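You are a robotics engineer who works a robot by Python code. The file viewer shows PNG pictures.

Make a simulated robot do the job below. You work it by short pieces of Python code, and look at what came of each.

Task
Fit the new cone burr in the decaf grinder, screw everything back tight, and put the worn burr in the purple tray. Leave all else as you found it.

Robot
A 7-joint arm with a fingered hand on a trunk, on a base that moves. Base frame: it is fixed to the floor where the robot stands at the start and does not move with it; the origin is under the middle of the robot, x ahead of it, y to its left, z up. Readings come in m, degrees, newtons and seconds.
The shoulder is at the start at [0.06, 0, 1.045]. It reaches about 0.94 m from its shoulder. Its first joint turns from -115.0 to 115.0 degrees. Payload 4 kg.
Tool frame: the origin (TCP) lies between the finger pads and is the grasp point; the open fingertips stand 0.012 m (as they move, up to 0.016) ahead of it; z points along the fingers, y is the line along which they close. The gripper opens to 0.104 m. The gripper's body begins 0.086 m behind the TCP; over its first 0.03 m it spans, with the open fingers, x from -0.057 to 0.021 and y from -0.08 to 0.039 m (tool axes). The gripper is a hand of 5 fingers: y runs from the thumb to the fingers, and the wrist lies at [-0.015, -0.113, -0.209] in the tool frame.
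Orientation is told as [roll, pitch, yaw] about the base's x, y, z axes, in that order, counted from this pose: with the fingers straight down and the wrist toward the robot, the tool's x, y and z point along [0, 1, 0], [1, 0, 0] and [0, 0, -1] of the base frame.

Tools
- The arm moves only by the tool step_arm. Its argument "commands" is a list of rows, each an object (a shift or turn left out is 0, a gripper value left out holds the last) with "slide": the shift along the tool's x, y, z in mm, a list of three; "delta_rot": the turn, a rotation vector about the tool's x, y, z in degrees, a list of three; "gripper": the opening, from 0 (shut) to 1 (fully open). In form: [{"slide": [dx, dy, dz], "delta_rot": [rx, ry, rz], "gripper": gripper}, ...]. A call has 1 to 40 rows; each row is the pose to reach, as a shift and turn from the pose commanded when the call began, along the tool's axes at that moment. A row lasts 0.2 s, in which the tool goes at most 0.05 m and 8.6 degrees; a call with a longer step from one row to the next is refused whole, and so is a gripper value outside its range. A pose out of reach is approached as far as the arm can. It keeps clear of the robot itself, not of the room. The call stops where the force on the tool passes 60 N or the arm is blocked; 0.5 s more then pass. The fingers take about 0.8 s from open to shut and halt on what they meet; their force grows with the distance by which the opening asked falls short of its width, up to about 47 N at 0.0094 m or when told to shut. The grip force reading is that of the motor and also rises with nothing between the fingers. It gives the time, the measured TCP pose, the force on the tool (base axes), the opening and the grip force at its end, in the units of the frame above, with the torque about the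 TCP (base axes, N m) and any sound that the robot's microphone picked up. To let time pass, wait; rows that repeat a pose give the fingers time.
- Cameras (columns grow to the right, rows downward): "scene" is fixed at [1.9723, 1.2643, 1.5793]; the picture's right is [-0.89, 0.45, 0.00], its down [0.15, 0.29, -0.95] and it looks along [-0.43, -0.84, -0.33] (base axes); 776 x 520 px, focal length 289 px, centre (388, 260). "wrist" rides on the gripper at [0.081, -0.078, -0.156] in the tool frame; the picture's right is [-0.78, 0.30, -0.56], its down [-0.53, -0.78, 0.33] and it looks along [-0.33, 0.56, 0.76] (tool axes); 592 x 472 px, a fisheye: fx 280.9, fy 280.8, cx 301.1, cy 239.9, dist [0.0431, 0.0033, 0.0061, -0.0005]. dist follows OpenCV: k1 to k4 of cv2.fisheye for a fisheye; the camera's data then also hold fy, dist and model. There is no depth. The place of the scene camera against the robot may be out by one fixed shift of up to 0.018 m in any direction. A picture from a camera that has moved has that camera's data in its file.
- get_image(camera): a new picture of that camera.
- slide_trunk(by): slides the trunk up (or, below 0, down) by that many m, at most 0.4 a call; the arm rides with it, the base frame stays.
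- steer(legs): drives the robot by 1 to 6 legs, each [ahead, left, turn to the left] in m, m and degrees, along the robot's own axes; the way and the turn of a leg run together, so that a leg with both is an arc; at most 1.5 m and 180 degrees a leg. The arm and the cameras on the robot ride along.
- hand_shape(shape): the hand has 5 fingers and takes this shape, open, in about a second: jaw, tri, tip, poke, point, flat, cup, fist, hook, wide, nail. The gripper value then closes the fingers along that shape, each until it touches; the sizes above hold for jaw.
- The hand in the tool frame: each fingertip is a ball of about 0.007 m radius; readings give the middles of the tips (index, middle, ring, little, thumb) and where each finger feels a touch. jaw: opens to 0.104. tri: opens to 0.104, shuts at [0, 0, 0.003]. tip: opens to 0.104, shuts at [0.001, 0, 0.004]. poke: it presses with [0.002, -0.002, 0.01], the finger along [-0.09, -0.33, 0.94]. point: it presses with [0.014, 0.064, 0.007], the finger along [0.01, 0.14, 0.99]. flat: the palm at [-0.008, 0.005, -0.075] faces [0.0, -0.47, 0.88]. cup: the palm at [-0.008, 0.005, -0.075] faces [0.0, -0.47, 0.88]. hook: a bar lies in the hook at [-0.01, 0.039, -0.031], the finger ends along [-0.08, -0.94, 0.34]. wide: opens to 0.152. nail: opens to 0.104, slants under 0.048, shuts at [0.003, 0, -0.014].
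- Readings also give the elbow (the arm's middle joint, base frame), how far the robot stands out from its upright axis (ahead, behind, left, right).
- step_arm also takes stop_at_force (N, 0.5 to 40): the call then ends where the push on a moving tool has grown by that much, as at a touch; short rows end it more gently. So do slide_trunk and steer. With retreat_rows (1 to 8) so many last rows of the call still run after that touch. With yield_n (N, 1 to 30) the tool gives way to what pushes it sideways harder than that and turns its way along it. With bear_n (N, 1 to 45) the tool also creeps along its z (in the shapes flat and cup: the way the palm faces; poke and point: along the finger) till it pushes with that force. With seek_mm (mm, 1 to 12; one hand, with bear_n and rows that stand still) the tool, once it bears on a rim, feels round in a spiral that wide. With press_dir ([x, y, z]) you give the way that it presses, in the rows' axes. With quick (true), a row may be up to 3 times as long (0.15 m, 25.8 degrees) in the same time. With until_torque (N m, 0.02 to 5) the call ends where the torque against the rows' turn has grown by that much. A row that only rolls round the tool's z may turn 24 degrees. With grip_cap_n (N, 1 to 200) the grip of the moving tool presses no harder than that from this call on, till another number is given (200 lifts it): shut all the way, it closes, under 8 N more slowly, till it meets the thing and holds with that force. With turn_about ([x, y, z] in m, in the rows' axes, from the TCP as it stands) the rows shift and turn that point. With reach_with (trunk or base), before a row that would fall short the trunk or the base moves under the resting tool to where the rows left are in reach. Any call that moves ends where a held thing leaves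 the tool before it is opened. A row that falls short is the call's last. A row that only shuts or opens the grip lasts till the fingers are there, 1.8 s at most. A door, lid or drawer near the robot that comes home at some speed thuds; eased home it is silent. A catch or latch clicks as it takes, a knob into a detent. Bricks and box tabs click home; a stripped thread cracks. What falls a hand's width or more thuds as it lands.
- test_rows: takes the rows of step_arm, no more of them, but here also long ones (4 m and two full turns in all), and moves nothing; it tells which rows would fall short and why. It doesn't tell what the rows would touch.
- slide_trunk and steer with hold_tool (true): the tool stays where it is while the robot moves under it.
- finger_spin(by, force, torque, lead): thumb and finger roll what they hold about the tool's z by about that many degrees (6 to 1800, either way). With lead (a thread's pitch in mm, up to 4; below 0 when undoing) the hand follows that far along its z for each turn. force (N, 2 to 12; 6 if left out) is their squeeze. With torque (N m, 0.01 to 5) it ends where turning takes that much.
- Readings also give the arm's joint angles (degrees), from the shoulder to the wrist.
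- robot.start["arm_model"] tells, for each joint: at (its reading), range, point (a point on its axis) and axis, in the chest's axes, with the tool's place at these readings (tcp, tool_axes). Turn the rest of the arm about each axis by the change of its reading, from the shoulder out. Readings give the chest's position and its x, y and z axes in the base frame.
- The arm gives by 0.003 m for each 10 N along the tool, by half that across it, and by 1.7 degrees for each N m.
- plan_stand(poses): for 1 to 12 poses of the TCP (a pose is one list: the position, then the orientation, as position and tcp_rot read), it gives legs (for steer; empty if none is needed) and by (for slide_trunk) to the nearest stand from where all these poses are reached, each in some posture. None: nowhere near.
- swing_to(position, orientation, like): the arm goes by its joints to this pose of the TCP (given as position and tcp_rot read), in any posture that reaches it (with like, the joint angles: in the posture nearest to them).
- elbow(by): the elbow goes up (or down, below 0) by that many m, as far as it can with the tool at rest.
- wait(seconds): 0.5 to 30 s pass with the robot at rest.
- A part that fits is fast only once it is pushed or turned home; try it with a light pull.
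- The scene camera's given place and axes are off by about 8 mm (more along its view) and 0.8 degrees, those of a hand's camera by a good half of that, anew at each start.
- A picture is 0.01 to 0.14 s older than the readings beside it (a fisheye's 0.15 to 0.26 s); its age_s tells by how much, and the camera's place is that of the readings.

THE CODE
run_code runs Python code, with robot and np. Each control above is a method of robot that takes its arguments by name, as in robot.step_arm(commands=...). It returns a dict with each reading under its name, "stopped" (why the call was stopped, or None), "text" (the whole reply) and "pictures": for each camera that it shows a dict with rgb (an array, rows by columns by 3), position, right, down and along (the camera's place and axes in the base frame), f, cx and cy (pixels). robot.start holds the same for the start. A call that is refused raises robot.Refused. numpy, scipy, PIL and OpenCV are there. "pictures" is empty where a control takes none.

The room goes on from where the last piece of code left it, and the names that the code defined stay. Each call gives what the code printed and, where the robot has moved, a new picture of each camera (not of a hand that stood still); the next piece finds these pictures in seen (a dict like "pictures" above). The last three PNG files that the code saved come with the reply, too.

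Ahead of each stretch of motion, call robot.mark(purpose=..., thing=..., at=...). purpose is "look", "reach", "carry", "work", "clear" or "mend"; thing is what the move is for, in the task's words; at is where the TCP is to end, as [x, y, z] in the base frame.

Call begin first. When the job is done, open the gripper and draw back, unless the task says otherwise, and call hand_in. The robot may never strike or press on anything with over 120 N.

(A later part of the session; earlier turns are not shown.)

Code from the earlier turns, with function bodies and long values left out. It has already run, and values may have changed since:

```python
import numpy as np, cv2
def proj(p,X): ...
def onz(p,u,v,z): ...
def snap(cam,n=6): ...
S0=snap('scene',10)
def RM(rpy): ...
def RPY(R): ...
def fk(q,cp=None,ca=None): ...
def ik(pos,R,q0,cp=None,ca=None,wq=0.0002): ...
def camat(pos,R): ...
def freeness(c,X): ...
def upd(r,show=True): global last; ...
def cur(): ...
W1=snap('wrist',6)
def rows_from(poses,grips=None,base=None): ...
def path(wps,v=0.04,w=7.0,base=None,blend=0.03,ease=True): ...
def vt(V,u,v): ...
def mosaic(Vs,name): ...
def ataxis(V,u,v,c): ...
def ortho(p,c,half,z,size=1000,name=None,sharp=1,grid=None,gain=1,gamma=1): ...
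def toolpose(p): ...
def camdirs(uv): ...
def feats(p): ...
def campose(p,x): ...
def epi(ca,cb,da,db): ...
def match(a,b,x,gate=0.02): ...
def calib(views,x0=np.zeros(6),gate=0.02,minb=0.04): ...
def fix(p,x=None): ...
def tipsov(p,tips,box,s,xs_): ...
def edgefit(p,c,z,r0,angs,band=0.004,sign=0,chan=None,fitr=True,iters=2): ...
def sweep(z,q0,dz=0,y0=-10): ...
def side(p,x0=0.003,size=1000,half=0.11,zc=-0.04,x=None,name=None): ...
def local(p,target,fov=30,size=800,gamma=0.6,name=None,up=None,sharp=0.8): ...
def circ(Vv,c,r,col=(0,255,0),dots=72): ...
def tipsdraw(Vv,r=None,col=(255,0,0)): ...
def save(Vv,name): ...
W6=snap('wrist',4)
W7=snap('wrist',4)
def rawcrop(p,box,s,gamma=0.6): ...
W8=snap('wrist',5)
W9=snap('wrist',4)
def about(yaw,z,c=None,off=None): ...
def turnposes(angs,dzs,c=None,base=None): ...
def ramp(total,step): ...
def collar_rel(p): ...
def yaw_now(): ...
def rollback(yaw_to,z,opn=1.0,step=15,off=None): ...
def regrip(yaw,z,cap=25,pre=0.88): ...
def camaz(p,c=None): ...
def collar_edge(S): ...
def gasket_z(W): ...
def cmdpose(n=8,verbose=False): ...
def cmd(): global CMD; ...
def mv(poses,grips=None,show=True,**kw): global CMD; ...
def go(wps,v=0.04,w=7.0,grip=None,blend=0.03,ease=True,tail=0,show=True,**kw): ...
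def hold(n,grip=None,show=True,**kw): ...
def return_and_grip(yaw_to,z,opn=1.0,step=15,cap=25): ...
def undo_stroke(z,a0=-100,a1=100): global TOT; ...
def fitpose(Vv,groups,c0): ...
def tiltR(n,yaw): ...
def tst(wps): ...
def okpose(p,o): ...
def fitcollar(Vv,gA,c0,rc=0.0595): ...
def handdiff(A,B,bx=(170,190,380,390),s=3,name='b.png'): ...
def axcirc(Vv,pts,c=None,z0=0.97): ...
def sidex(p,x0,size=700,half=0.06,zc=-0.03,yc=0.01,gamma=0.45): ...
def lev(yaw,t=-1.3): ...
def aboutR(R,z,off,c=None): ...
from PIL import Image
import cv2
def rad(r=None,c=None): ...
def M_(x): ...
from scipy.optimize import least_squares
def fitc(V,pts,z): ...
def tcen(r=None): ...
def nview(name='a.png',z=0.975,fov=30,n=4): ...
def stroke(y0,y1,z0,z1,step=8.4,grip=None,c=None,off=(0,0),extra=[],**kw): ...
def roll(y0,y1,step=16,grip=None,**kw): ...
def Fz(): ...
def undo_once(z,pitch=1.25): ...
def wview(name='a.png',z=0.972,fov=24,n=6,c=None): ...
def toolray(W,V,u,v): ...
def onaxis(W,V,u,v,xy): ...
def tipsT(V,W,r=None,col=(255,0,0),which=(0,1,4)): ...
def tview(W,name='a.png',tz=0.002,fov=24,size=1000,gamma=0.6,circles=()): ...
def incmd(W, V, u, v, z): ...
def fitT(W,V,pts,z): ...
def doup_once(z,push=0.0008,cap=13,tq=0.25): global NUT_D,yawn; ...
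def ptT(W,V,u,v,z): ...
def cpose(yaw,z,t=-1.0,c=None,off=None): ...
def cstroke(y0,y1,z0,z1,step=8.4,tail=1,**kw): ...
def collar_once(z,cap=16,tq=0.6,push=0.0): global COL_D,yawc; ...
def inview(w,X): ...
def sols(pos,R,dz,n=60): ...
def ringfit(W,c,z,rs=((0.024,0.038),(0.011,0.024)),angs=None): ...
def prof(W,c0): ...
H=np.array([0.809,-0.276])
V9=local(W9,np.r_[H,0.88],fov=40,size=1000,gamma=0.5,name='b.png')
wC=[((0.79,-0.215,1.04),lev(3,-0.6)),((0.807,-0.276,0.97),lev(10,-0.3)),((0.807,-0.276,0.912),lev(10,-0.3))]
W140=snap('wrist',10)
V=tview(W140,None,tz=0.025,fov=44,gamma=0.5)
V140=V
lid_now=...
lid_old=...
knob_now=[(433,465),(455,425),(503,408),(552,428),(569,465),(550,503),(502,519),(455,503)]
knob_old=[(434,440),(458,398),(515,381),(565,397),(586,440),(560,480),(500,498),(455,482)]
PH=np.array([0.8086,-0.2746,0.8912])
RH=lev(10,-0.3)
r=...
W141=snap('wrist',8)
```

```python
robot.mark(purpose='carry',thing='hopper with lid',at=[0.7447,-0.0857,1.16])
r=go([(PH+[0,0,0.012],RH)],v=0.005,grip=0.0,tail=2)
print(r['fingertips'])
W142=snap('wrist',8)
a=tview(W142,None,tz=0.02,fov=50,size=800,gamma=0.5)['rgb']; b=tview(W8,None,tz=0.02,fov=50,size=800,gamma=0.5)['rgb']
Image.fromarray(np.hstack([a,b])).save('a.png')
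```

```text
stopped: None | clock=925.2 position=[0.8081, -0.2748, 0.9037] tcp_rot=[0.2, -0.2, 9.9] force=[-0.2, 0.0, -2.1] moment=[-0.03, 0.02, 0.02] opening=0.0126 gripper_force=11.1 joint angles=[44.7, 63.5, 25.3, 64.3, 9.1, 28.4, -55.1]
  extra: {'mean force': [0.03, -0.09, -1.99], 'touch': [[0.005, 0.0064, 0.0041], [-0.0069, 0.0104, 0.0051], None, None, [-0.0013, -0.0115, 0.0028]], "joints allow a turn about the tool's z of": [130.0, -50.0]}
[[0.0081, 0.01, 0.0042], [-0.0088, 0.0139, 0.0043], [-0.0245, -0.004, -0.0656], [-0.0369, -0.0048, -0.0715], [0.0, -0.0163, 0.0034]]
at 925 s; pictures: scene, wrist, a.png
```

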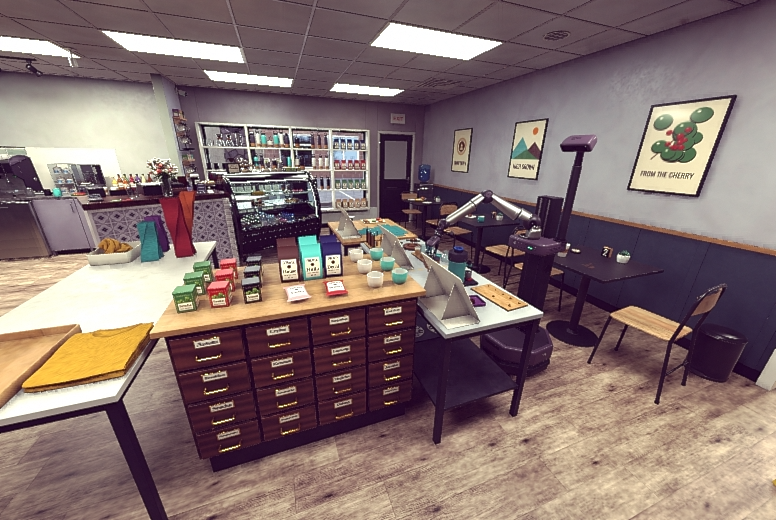

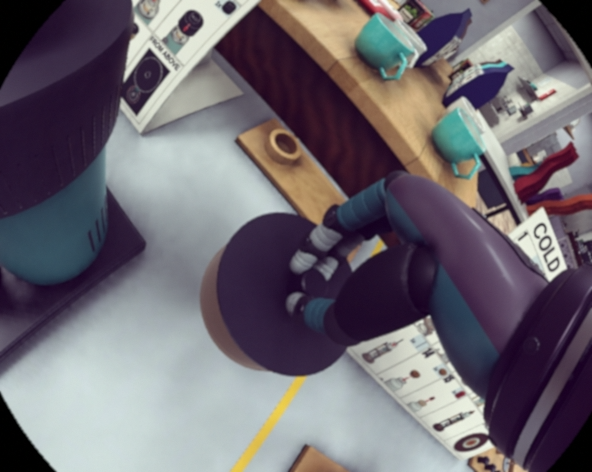

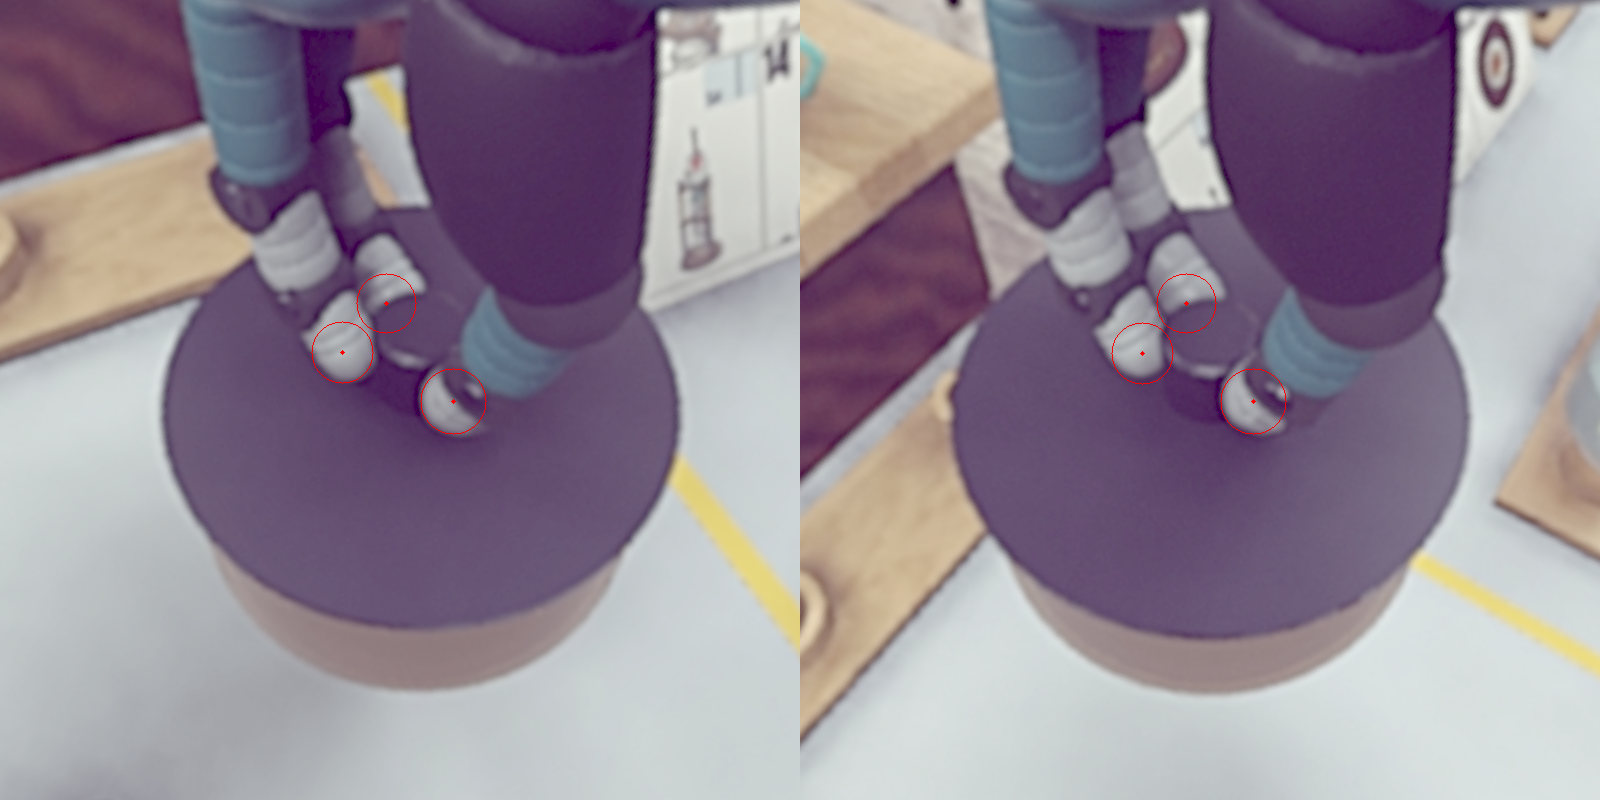

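```python
RH0=lev(0,-0.3)
PT=np.array([0.7462,-0.0832,1.153])
wD=[((0.803,-0.265,1.09),lev(6,-0.3)),((0.785,-0.21,1.175),lev(3,-0.3)),((PT[0],PT[1],1.178),RH0),(PT,RH0)]
ps=path(wD,0.025,6,cmd(),0.025); print(len(ps)); print(np.round([p for p,_ in ps[-10:]],3))
tx=robot.test_rows(commands=rows_from(ps,None,cmd()))['text'].split('\nfingertips')[0]; print(tx)
if tx.startswith('every'):
    robot.mark(purpose='carry',thing='hopper with lid',at=PT.tolist())
    r=go(wD,v=0.025,w=6,blend=0.025,tail=3)
    print(r['fingertips'])
    W143=snap('wrist',10)
    Va=tview(W143,None,tz=0.07,fov=50,size=1000,gamma=0.5); Vb=tview(W7,None,tz=0.07,fov=50,size=1000,gamma=0.5); Vc=tview(W6,None,tz=0.07,fov=50,size=1000,gamma=0.5)
    save(Va,'a.png'); save(Vb,'b.png'); save(Vc,'c.png')
    print(toolpose(W143)[0],toolpose(W7)[0],toolpose(W6)[0])
```

```text
20
[[ 0.791 -0.229  1.145]
 [ 0.787 -0.215  1.163]
 [ 0.781 -0.197  1.174]
 [ 0.774 -0.175  1.176]
 [ 0.767 -0.152  1.176]
 [ 0.76  -0.129  1.177]
 [ 0.753 -0.106  1.177]
 [ 0.748 -0.089  1.171]
 [ 0.746 -0.083  1.161]
 [ 0.746 -0.083  1.153]]
every row is in reach
stopped: None | clock=930.7 position=[0.7462, -0.0821, 1.1529] tcp_rot=[0.2, -0.3, -0.1] force=[0.1, -0.1, -1.9] moment=[0.02, -0.01, 0.0] opening=0.0143 gripper_force=11.2 joint angles=[25.2, 20.1, 16.0, 89.2, 3.3, 34.7, -13.9]
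  extra: {'mean force': [0.04, 0.04, -2.21], 'touch': [[0.005, 0.0061, 0.0029], [-0.0081, 0.0089, 0.0028], None, None, [-0.0023, -0.0123, 0.0027]], "joints allow a turn about the tool's z of": [130.0, -110.0]}
[[0.0096, 0.0094, 0.0027], [-0.0091, 0.0131, 0.0028], [-0.0245, -0.004, -0.0656], [-0.0369, -0.0048, -0.0715], [0.0003, -0.0171, 0.003]]
[ 0.7461 -0.0836  1.1528] [ 0.7414 -0.0758  1.1569] [ 0.7425 -0.0746  1.1271]
at 931 s; pictures: scene, wrist, a.png, b.png, c.png
```

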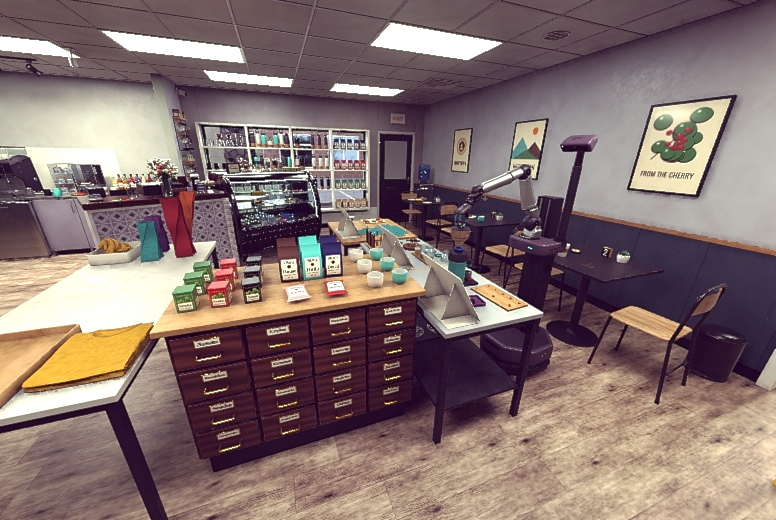

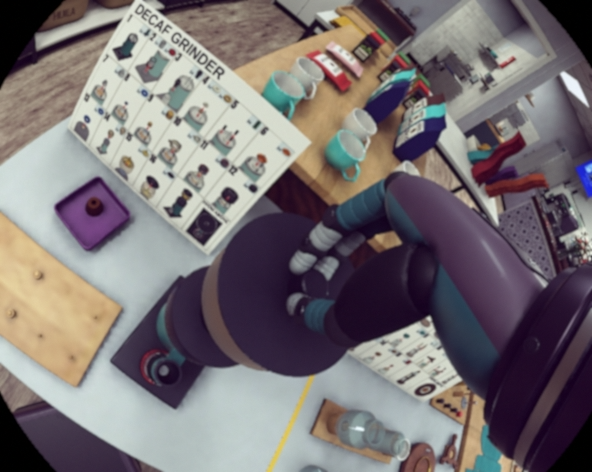

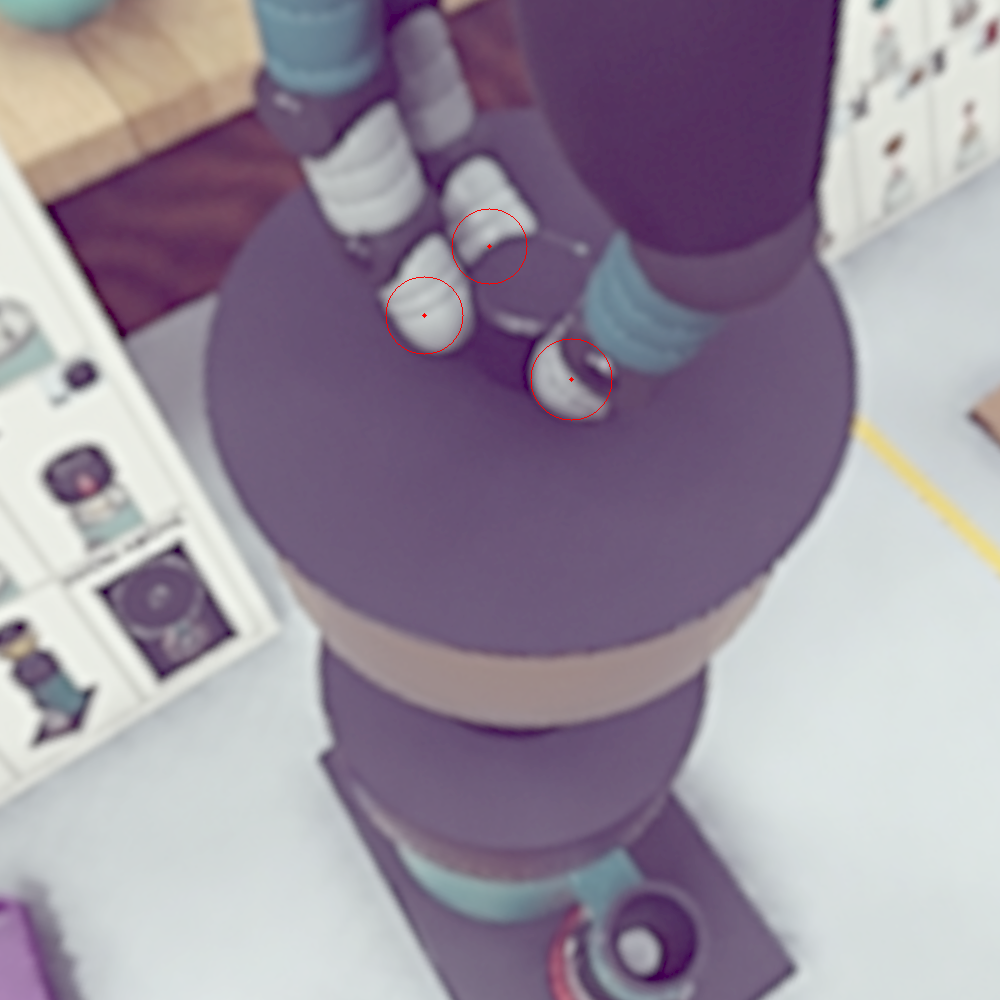

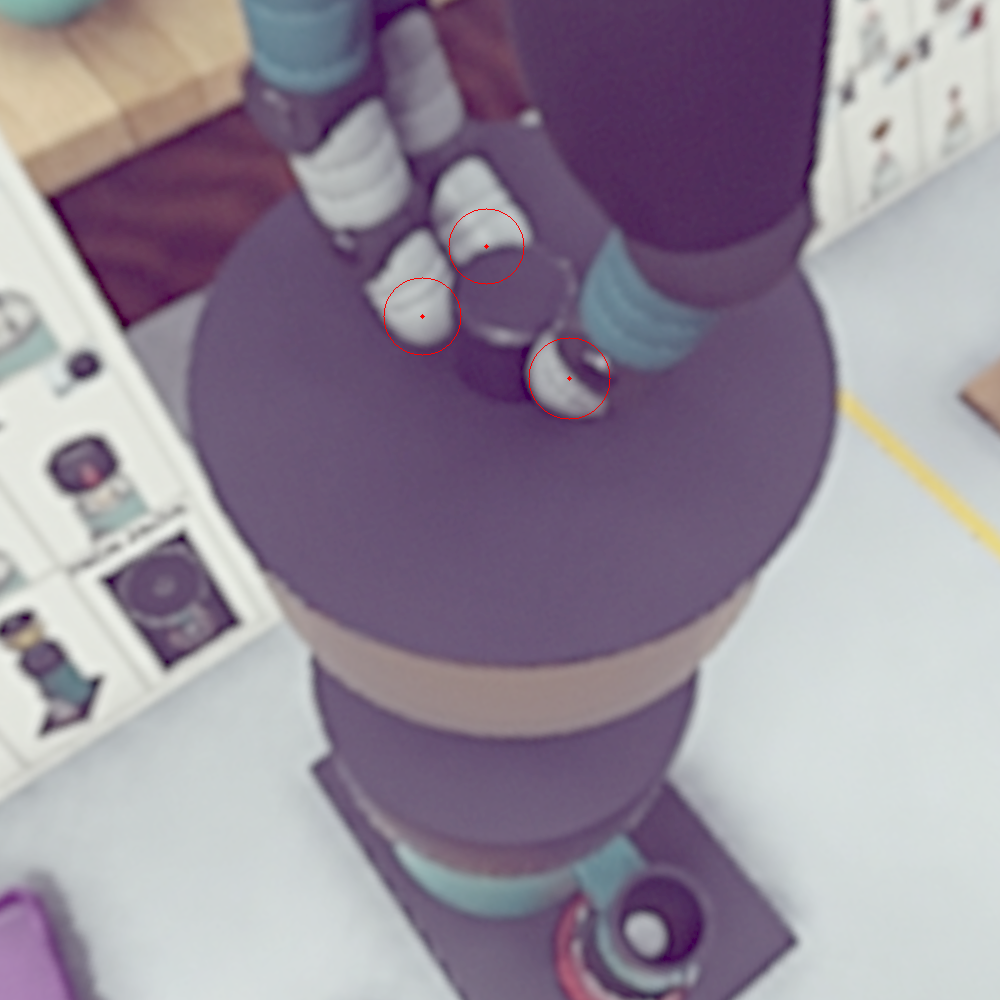

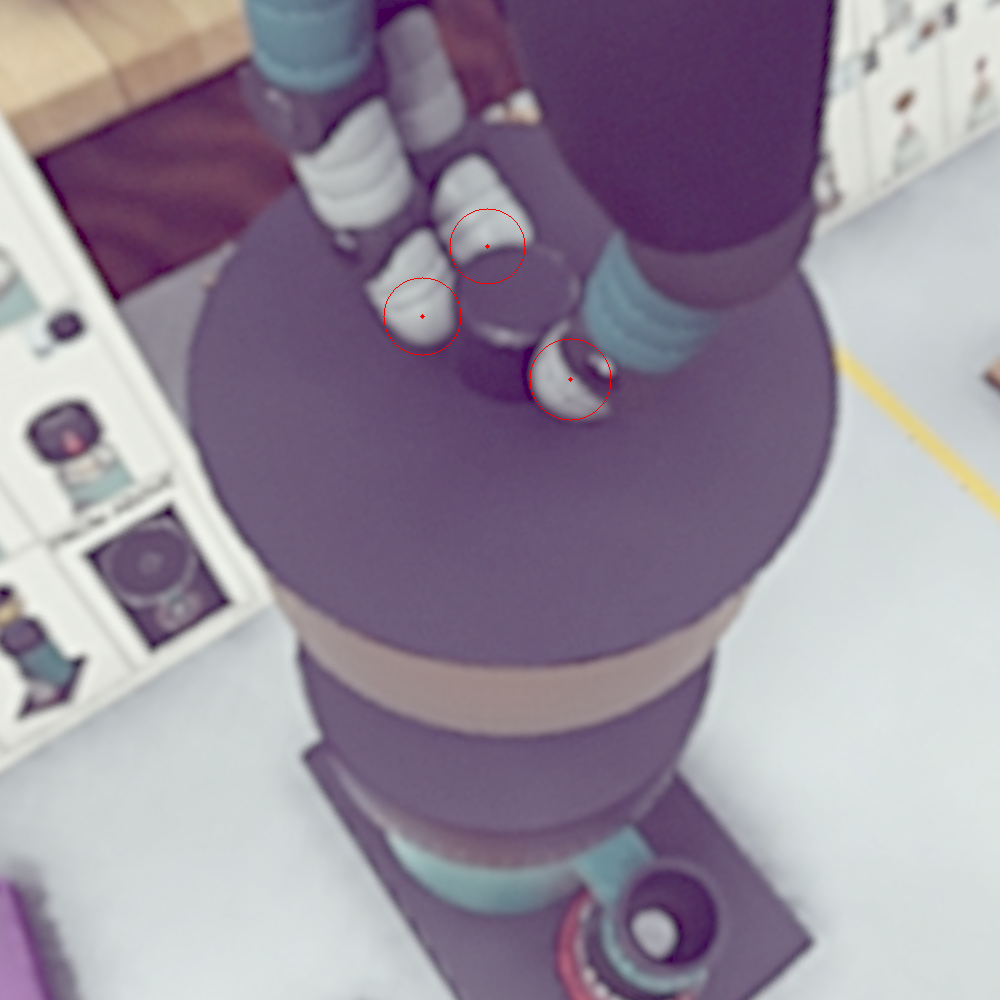

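```python
def edgepts(W,c,z,r,angs,w=0.004,ch=None):
    q=fix(W); src=q.get('fl',q['rgb'].astype(np.float32)); src=np.log(src+8)
    cam=np.array(q['position']); az=np.arctan2(cam[1]-c[1],cam[0]-c[0]); P=[]
    for a in az+np.radians(angs):
        rr=np.linspace(r-w,r+w,81); acc=0
        for da in (-0.015,0,0.015):
            X=np.stack([c[0]+rr*np.cos(a+da),c[1]+rr*np.sin(a+da),np.full_like(rr,z)],-1)
            m=proj(q,X[None]).astype(np.float32); acc=acc+cv2.remap(src,m[...,0],m[...,1],cv2.INTER_CUBIC)[0]
        v=acc.mean(1); v=cv2.GaussianBlur(v[None].astype(np.float32),(0,0),3)[0]
        g=np.abs(np.gradient(v)); g[:4]=0; g[-4:]=0; i=np.argmax(g); s=slice(max(i-8,0),i+9); ww=np.clip(g[s]-0.6*g[i],0,None)
        ri=(rr[s]*ww).sum()/ww.sum(); P.append([c[0]+ri*np.cos(a),c[1]+ri*np.sin(a),z])
    return np.array(P),cam
def fitfix(P,cam,z=None,r=None,c0=None):
    def on(zz): return cam[:2]+(P[:,:2]-cam[:2])*((zz-cam[2])/(P[:,2]-cam[2]))[:,None]
    def res(u):
        zz=z if z is not None else u[2]; r_=r if r is not None else u[2]
        return np.hypot(*(on(zz)-u[:2]).T)-r_
    x0=list(c0)+([] if (z is not None and r is not None) else [P[0,2] if z is None else 0.05])
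    s=least_squares(res,x0,loss='soft_l1',f_scale=0.0003); return np.round(s.x,4),round(float(np.std(s.fun))*1e3,2)
Vs={'W6':Vc,'W7':Vb,'W143':Va}
body={'W6':[(300,632),(380,700),(512,735),(640,705),(720,635)],'W7':[(300,632),(380,700),(512,737),(640,705),(720,635)],'W143':[(315,622),(395,692),(528,727),(655,697),(738,622)]}
colr={'W6':[(297,655),(325,735),(400,805),(505,832),(610,805),(685,740),(714,660)],'W7':[(313,680),(340,755),(410,820),(505,845),(600,820),(670,755),(698,680)],'W143':[(320,670),(345,755),(415,822),(512,848),(610,822),(680,755),(707,680)]}
out={}
for k in Vs:
    W=globals()[k]; t=toolpose(W)[0]; c=t[:2]+[-0.001,-0.004]
    P,cam=edgepts(W,c,t[2]-0.017,0.0593,np.r_[-105:-50:4,-44:45:4,50:105:4],0.005)
    l=fitfix(P,cam,r=0.0593,c0=c); print(k,'tcp',t,'lid',l)
    for zb in (0.036,0.042,0.048): print('    body',zb,fitc(Vs[k],body[k],l[0][2]-zb)[0])
    print('    collar',fitc(Vs[k],colr[k],0.9855)[0])
```

```text
W6 tcp [ 0.7425 -0.0746  1.1271] lid (array([ 0.7419, -0.0765,  1.1111]), 0.44)
    body 0.036 [ 0.7358 -0.0712  0.052 ]
    body 0.042 [ 0.7381 -0.0735  0.0536]
    body 0.048 [ 0.7404 -0.0758  0.0552]
    collar [ 0.7415 -0.0757  0.06  ]
W7 tcp [ 0.7414 -0.0758  1.1569] lid (array([ 0.7408, -0.078 ,  1.1406]), 0.54)
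    body 0.036 [ 0.7343 -0.0721  0.0517]
    body 0.042 [ 0.7366 -0.0744  0.0532]
    body 0.048 [ 0.7389 -0.0767  0.0548]
    collar [ 0.7423 -0.0787  0.0601]
W143 tcp [ 0.7461 -0.0836  1.1528] lid (array([ 0.7447, -0.0889,  1.1377]), 0.54)
    body 0.036 [ 0.7381 -0.0827  0.0514]
    body 0.042 [ 0.7404 -0.085   0.053 ]
    body 0.048 [ 0.7427 -0.0874  0.0545]
    collar [ 0.7441 -0.0864  0.0594]
at 931 s; pictures: none, as the robot has not moved
```

```python
def edgepts2(W,c,z,r,angs,w,f):
    q=fix(W); src=q.get('fl',q['rgb'].astype(np.float32)); g0=f(src).astype(np.float32)
    cam=np.array(q['position']); az=np.arctan2(cam[1]-c[1],cam[0]-c[0]); P=[]
    for a in az+np.radians(angs):
        rr=np.linspace(r-w,r+w,81); acc=0
        for da in (-0.02,0,0.02):
            X=np.stack([c[0]+rr*np.cos(a+da),c[1]+rr*np.sin(a+da),np.full_like(rr,z)],-1)
            m=proj(q,X[None]).astype(np.float32); acc=acc+cv2.remap(g0,m[...,0],m[...,1],cv2.INTER_CUBIC)[0]
        v=cv2.GaussianBlur(acc[None],(0,0),3)[0]; g=np.abs(np.gradient(v)); g[:4]=0; g[-4:]=0; i=np.argmax(g); s=slice(max(i-12,0),i+13); ww=np.clip(g[s]-0.5*g[i],0,None)
        ri=(rr[s]*ww).sum()/ww.sum(); P.append([c[0]+ri*np.cos(a),c[1]+ri*np.sin(a),z])
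    return np.array(P),cam
lum=lambda s:s.mean(2)
L0={'W6':(0.7419,-0.0765,1.1111),'W7':(0.7408,-0.078,1.1406),'W143':(0.7447,-0.0889,1.1377)}
for k in Vs:
    W=globals()[k]; l=np.array(L0[k])
    P,cam=edgepts2(W,l[:2],l[2],0.0593,np.r_[-38:39:3,-100:-58:3,70:100:3],0.003,lum); lf,e=fitfix(P,cam,r=0.0593,c0=l[:2])
    P,cam=edgepts2(W,l[:2]+[-0.0017,0.001],lf[2]-0.048,0.055,np.r_[-24:25:2],0.004,lum); b,e2=fitfix(P,cam,z=lf[2]-0.048,r=0.055,c0=l[:2])
    print(k,'lid',lf,e,'body',b,e2,'body-lid',np.round(b-lf[:2],4))
```

```text
W6 lid [ 0.7415 -0.0763  1.1118] 0.59 body [ 0.7404 -0.0754] 0.09 body-lid [-0.0011  0.0009]
W7 lid [ 0.7404 -0.0777  1.1413] 0.49 body [ 0.739  -0.0765] 0.11 body-lid [-0.0014  0.0012]
W143 lid [ 0.7442 -0.0886  1.1384] 0.35 body [ 0.7432 -0.0877] 0.08 body-lid [-0.001   0.0009]
at 931 s; pictures: none, as the robot has not moved
```

```python
HB=np.array([0.7468,-0.0813])
robot.mark(purpose='carry',thing='hopper with lid',at=[HB[0],HB[1],1.1265])
zs=[1.150,1.147,1.1445,1.1425,1.1405,1.1385,1.136,1.1335,1.131,1.129,1.127,1.1255,1.1245,1.1245]
r=mv([(np.r_[HB,z],RH0) for z in zs],stop_at_force=2.0)
W144=snap('wrist',10)
Va=tview(W144,None,tz=0.07,fov=50,size=1000,gamma=0.5); save(Va,'a.png')
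def lidfit(W):
    t=toolpose(W)[0]; l=t+[-0.0019,-0.005,-0.0144]
    P,cam=edgepts2(W,l[:2],l[2],0.0593,np.r_[-38:39:3,-100:-58:3,70:100:3],0.004,lum); lf,e=fitfix(P,cam,r=0.0593,c0=l[:2])
    P,cam=edgepts2(W,lf[:2]+[-0.001,0.001],lf[2]-0.048,0.055,np.r_[-24:25:2],0.004,lum); b,e2=fitfix(P,cam,z=lf[2]-0.048,r=0.055,c0=l[:2])
    print('tcp',t,'lid',lf,e,'body-lid',np.round(b-lf[:2],4))
lidfit(W144)
```

```text
stopped: None | clock=933.9 position=[0.7469, -0.0825, 1.125] tcp_rot=[0.2, -0.4, 0.0] force=[-0.4, 0.5, -0.8] moment=[0.02, -0.01, 0.0] opening=0.0148 gripper_force=10.9 joint angles=[24.9, 21.9, 15.9, 91.6, 3.1, 30.6, -14.1]
  extra: {'touch': [[0.0053, 0.0059, 0.0031], [-0.0078, 0.0086, 0.0029], None, None, [-0.0018, -0.0128, 0.0033]], "joints allow a turn about the tool's z of": [140.0, -120.0]}
tcp [ 0.7466 -0.0826  1.1264] lid [ 0.7448 -0.0875  1.1121] 0.89 body-lid [-0.0012  0.001 ]
at 934 s; pictures: scene, wrist, a.png
```

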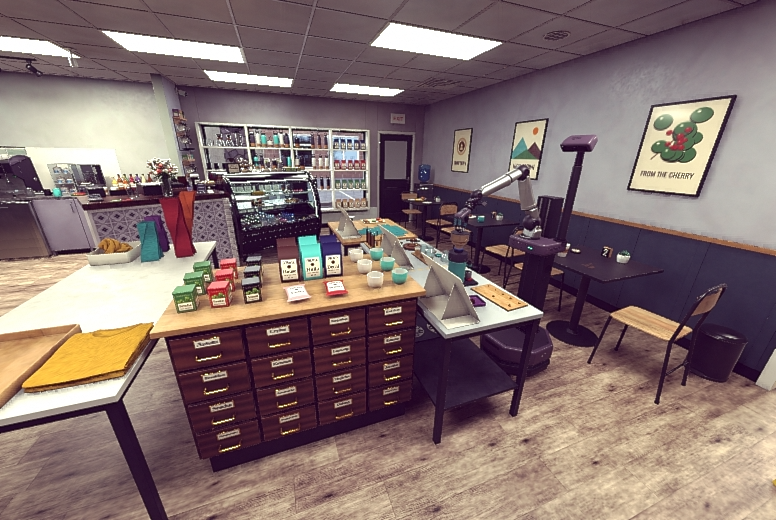

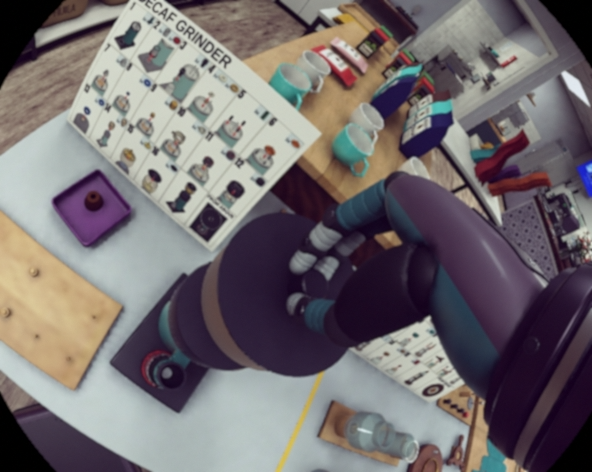

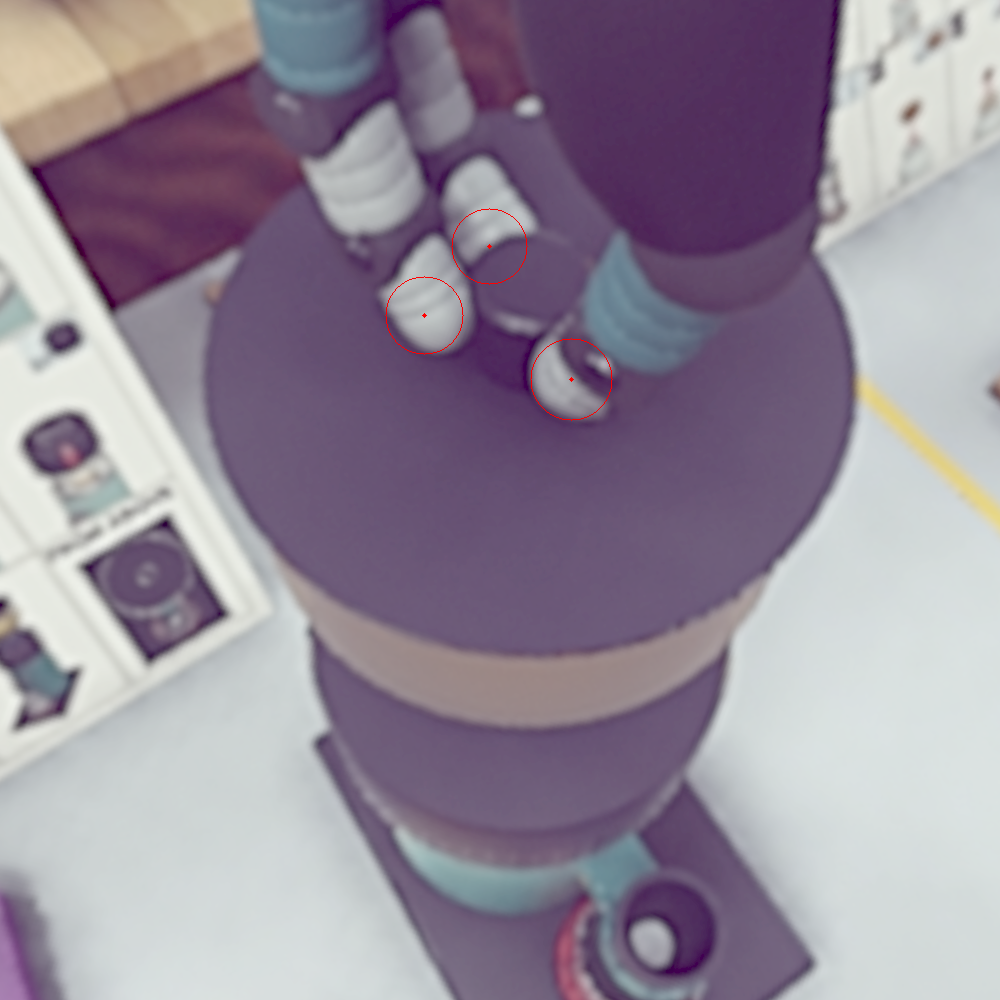

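```python
robot.mark(purpose='work',thing='hopper with lid',at=[HB[0],HB[1],1.123])
r=mv([(np.r_[HB,z],RH0) for z in (1.1237,1.123,1.1223,1.1216,1.1216,1.1216)],stop_at_force=5.0)
W145=snap('wrist',10); lidfit(W145)
print([l for l in r['text'].split('\n') if 'sound' in l])
```

```text
stopped: stopped in row 5: the force on the tool changed by as much as was asked; the commanded pose now lies on the row's line, as far along as the tool got | clock=935.4 position=[0.7467, -0.0824, 1.1246] tcp_rot=[0.2, -0.4, -0.1] force=[0.4, -0.2, 0.3] moment=[0.02, 0.0, 0.01] opening=0.0151 gripper_force=11.0 joint angles=[24.9, 21.9, 15.8, 91.6, 3.1, 30.6, -14.1]
  extra: {'touch': [[0.0049, 0.0053, 0.0034], [-0.0085, 0.0094, 0.0024], None, None, [-0.0021, -0.0115, 0.0025]], "joints allow a turn about the tool's z of": [140.0, -120.0], 'stopped in row 5': "the force on the tool changed by as much as was asked; the commanded pose now lies on the row's line, as far along as the tool got"}
tcp [ 0.7465 -0.0825  1.1261] lid [ 0.7444 -0.0873  1.1124] 0.71 body-lid [-0.0011  0.001 ]
[]
at 935 s; pictures: scene, wrist
```

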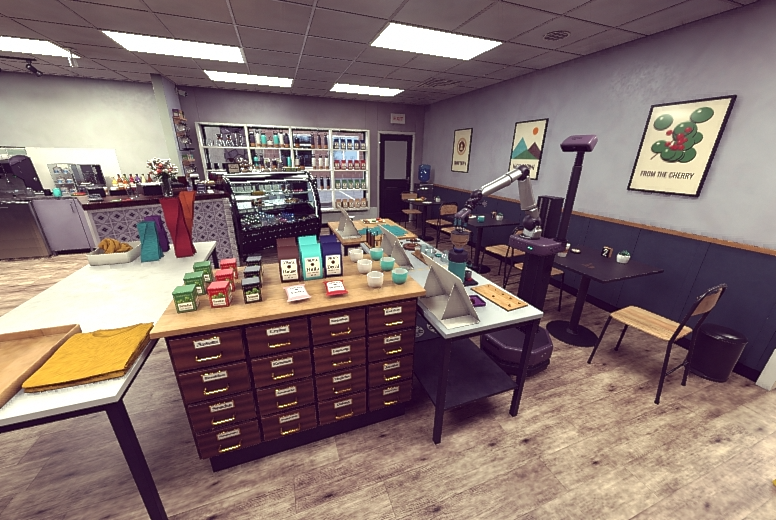

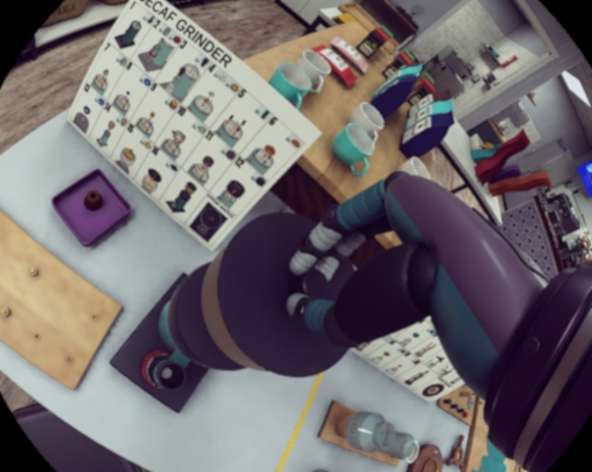

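```python
p,Rc=cmd()
robot.mark(purpose='clear',thing='hopper with lid',at=[0.50,-0.20,1.12])
hold(2,0.40,show=False)
wE=[(p+[0,0,0.055],Rc),((0.64,-0.13,1.20),Rc),((0.50,-0.20,1.12),Rc)]
print(tst(wE))
r=go(wE,v=0.035,grip=(0.40,1.0,0.3),blend=0.025,tail=2)
W146=snap('wrist',12); S146=snap('scene',8)
local(W146,np.array([0.73,-0.085,0.95]),fov=60,size=1000,gamma=0.6,name='a.png')
a=local(S0,np.array([0.74,-0.05,0.92]),fov=24,size=800,gamma=0.7)['rgb']; b=local(S146,np.array([0.74,-0.05,0.92]),fov=24,size=800,gamma=0.7)['rgb']
Image.fromarray(np.hstack([a,b])).save('b.png')
a=ortho(fix(W1),(0.75,-0.05),0.45,0.759,800,None,1,None,1,0.7); b=ortho(fix(W146),(0.75,-0.05),0.45,0.759,800,None,1,None,1,0.7)
Image.fromarray(np.hstack([a,b])).save('c.png')
```

```text
every row is in reach
stopped: None | clock=940.1 position=[0.4999, -0.199, 1.1188] tcp_rot=[0.2, -0.4, 0.1] force=[-0.7, -0.7, -0.2] moment=[0.0, 0.04, 0.0] opening=0.0968 gripper_force=0.0 joint angles=[50.2, -3.1, 2.3, 121.6, 42.0, 42.7, -74.7]
  extra: {'mean force': [-0.27, -0.22, -0.04], "joints allow a turn about the tool's z of": [30.0, -180.0]}
at 946 s; pictures: scene, wrist, a.png, b.png, c.png
```

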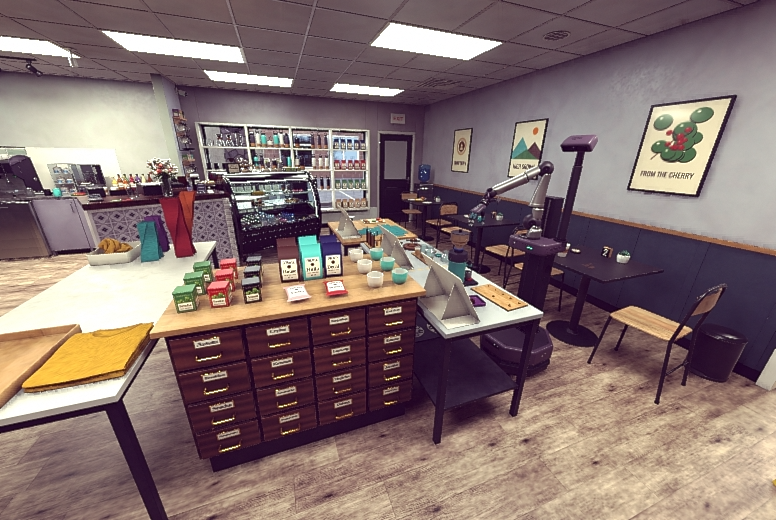

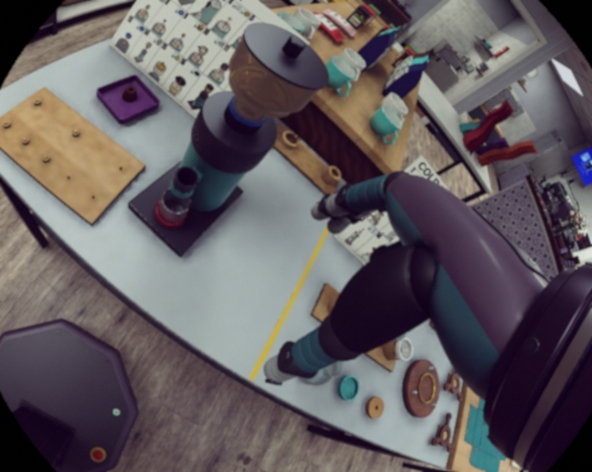

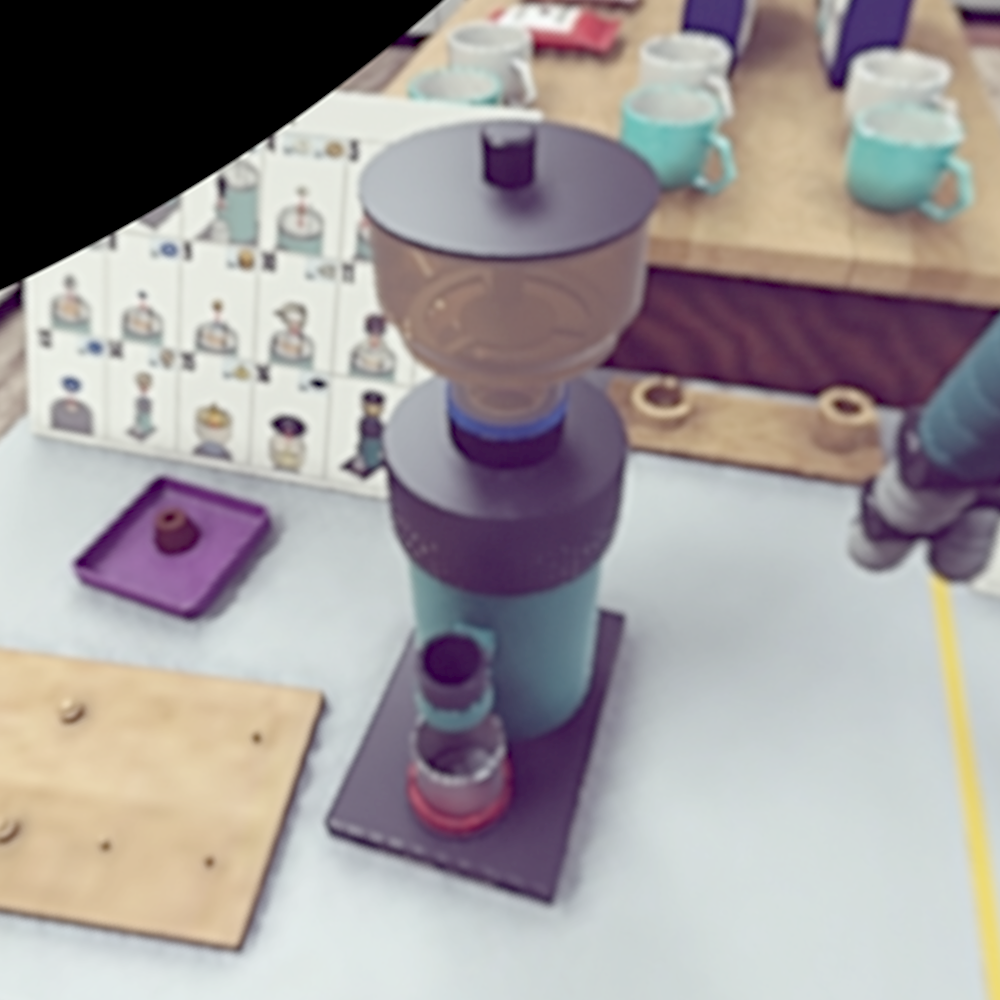

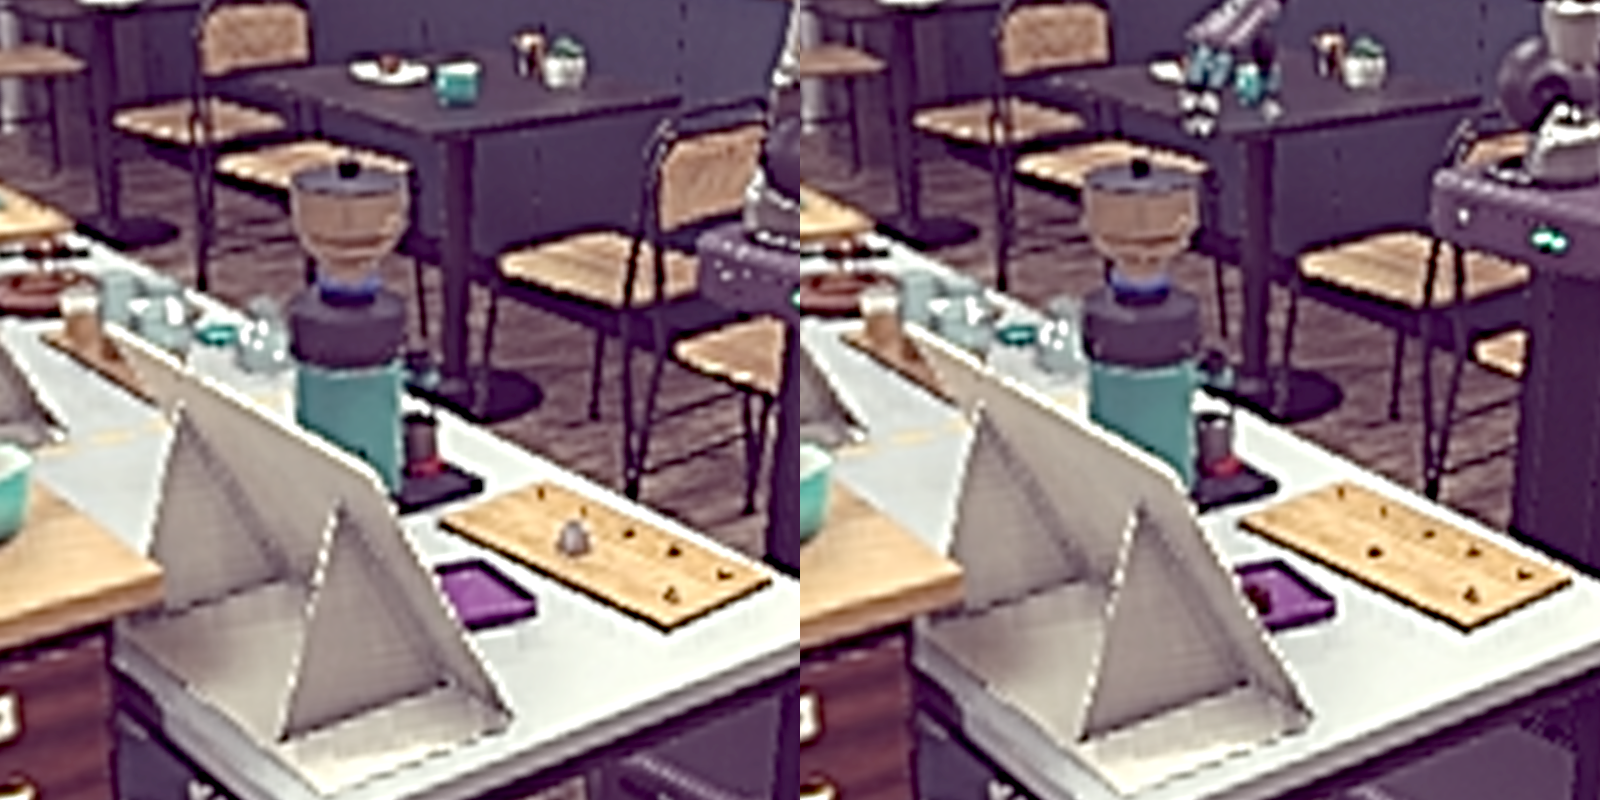

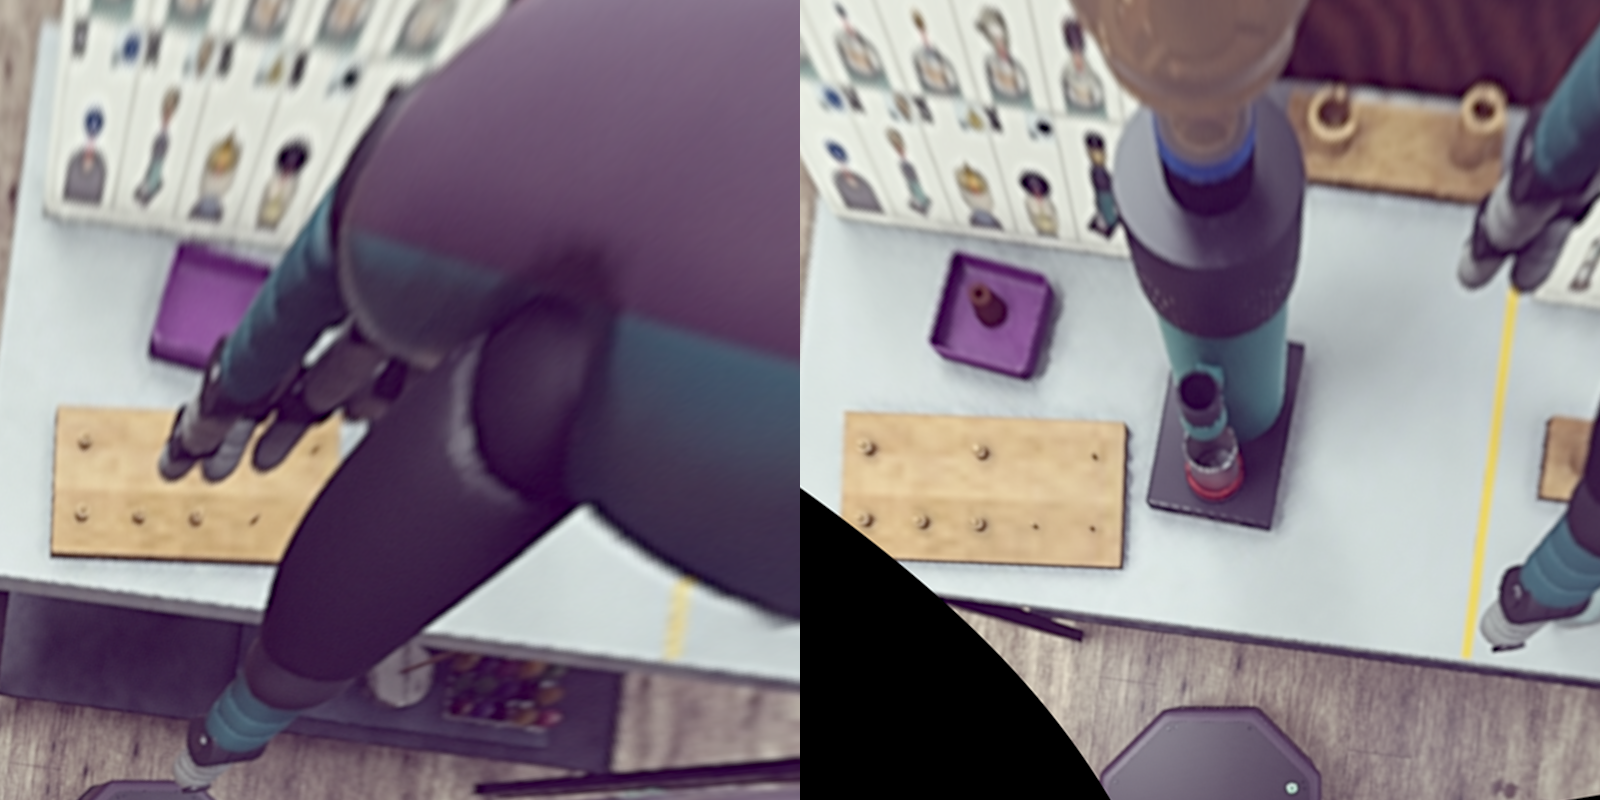

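```python
a=ortho(fix(W7),(0.69,-0.05),0.16,0.772,800,None,1,0.05,1,0.5); b=ortho(fix(W144),(0.69,-0.05),0.16,0.772,800,None,1,0.05,1,0.5)
Image.fromarray(np.hstack([a,b])).save('a.png')
```

```text
at 946 s; pictures: a.png
```

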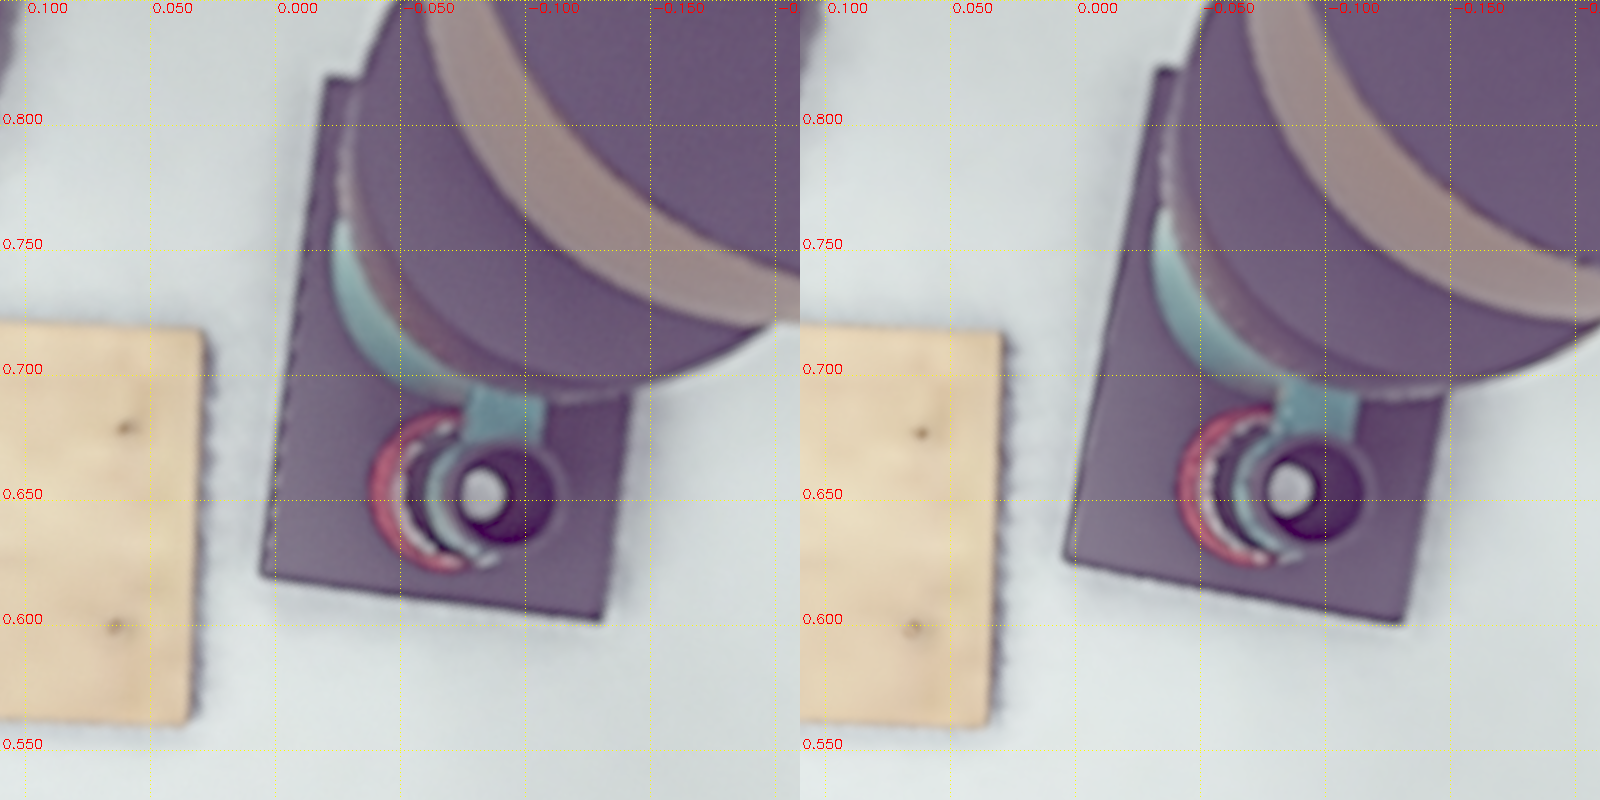

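Request:
hand_in()

```text
Handed in.
```

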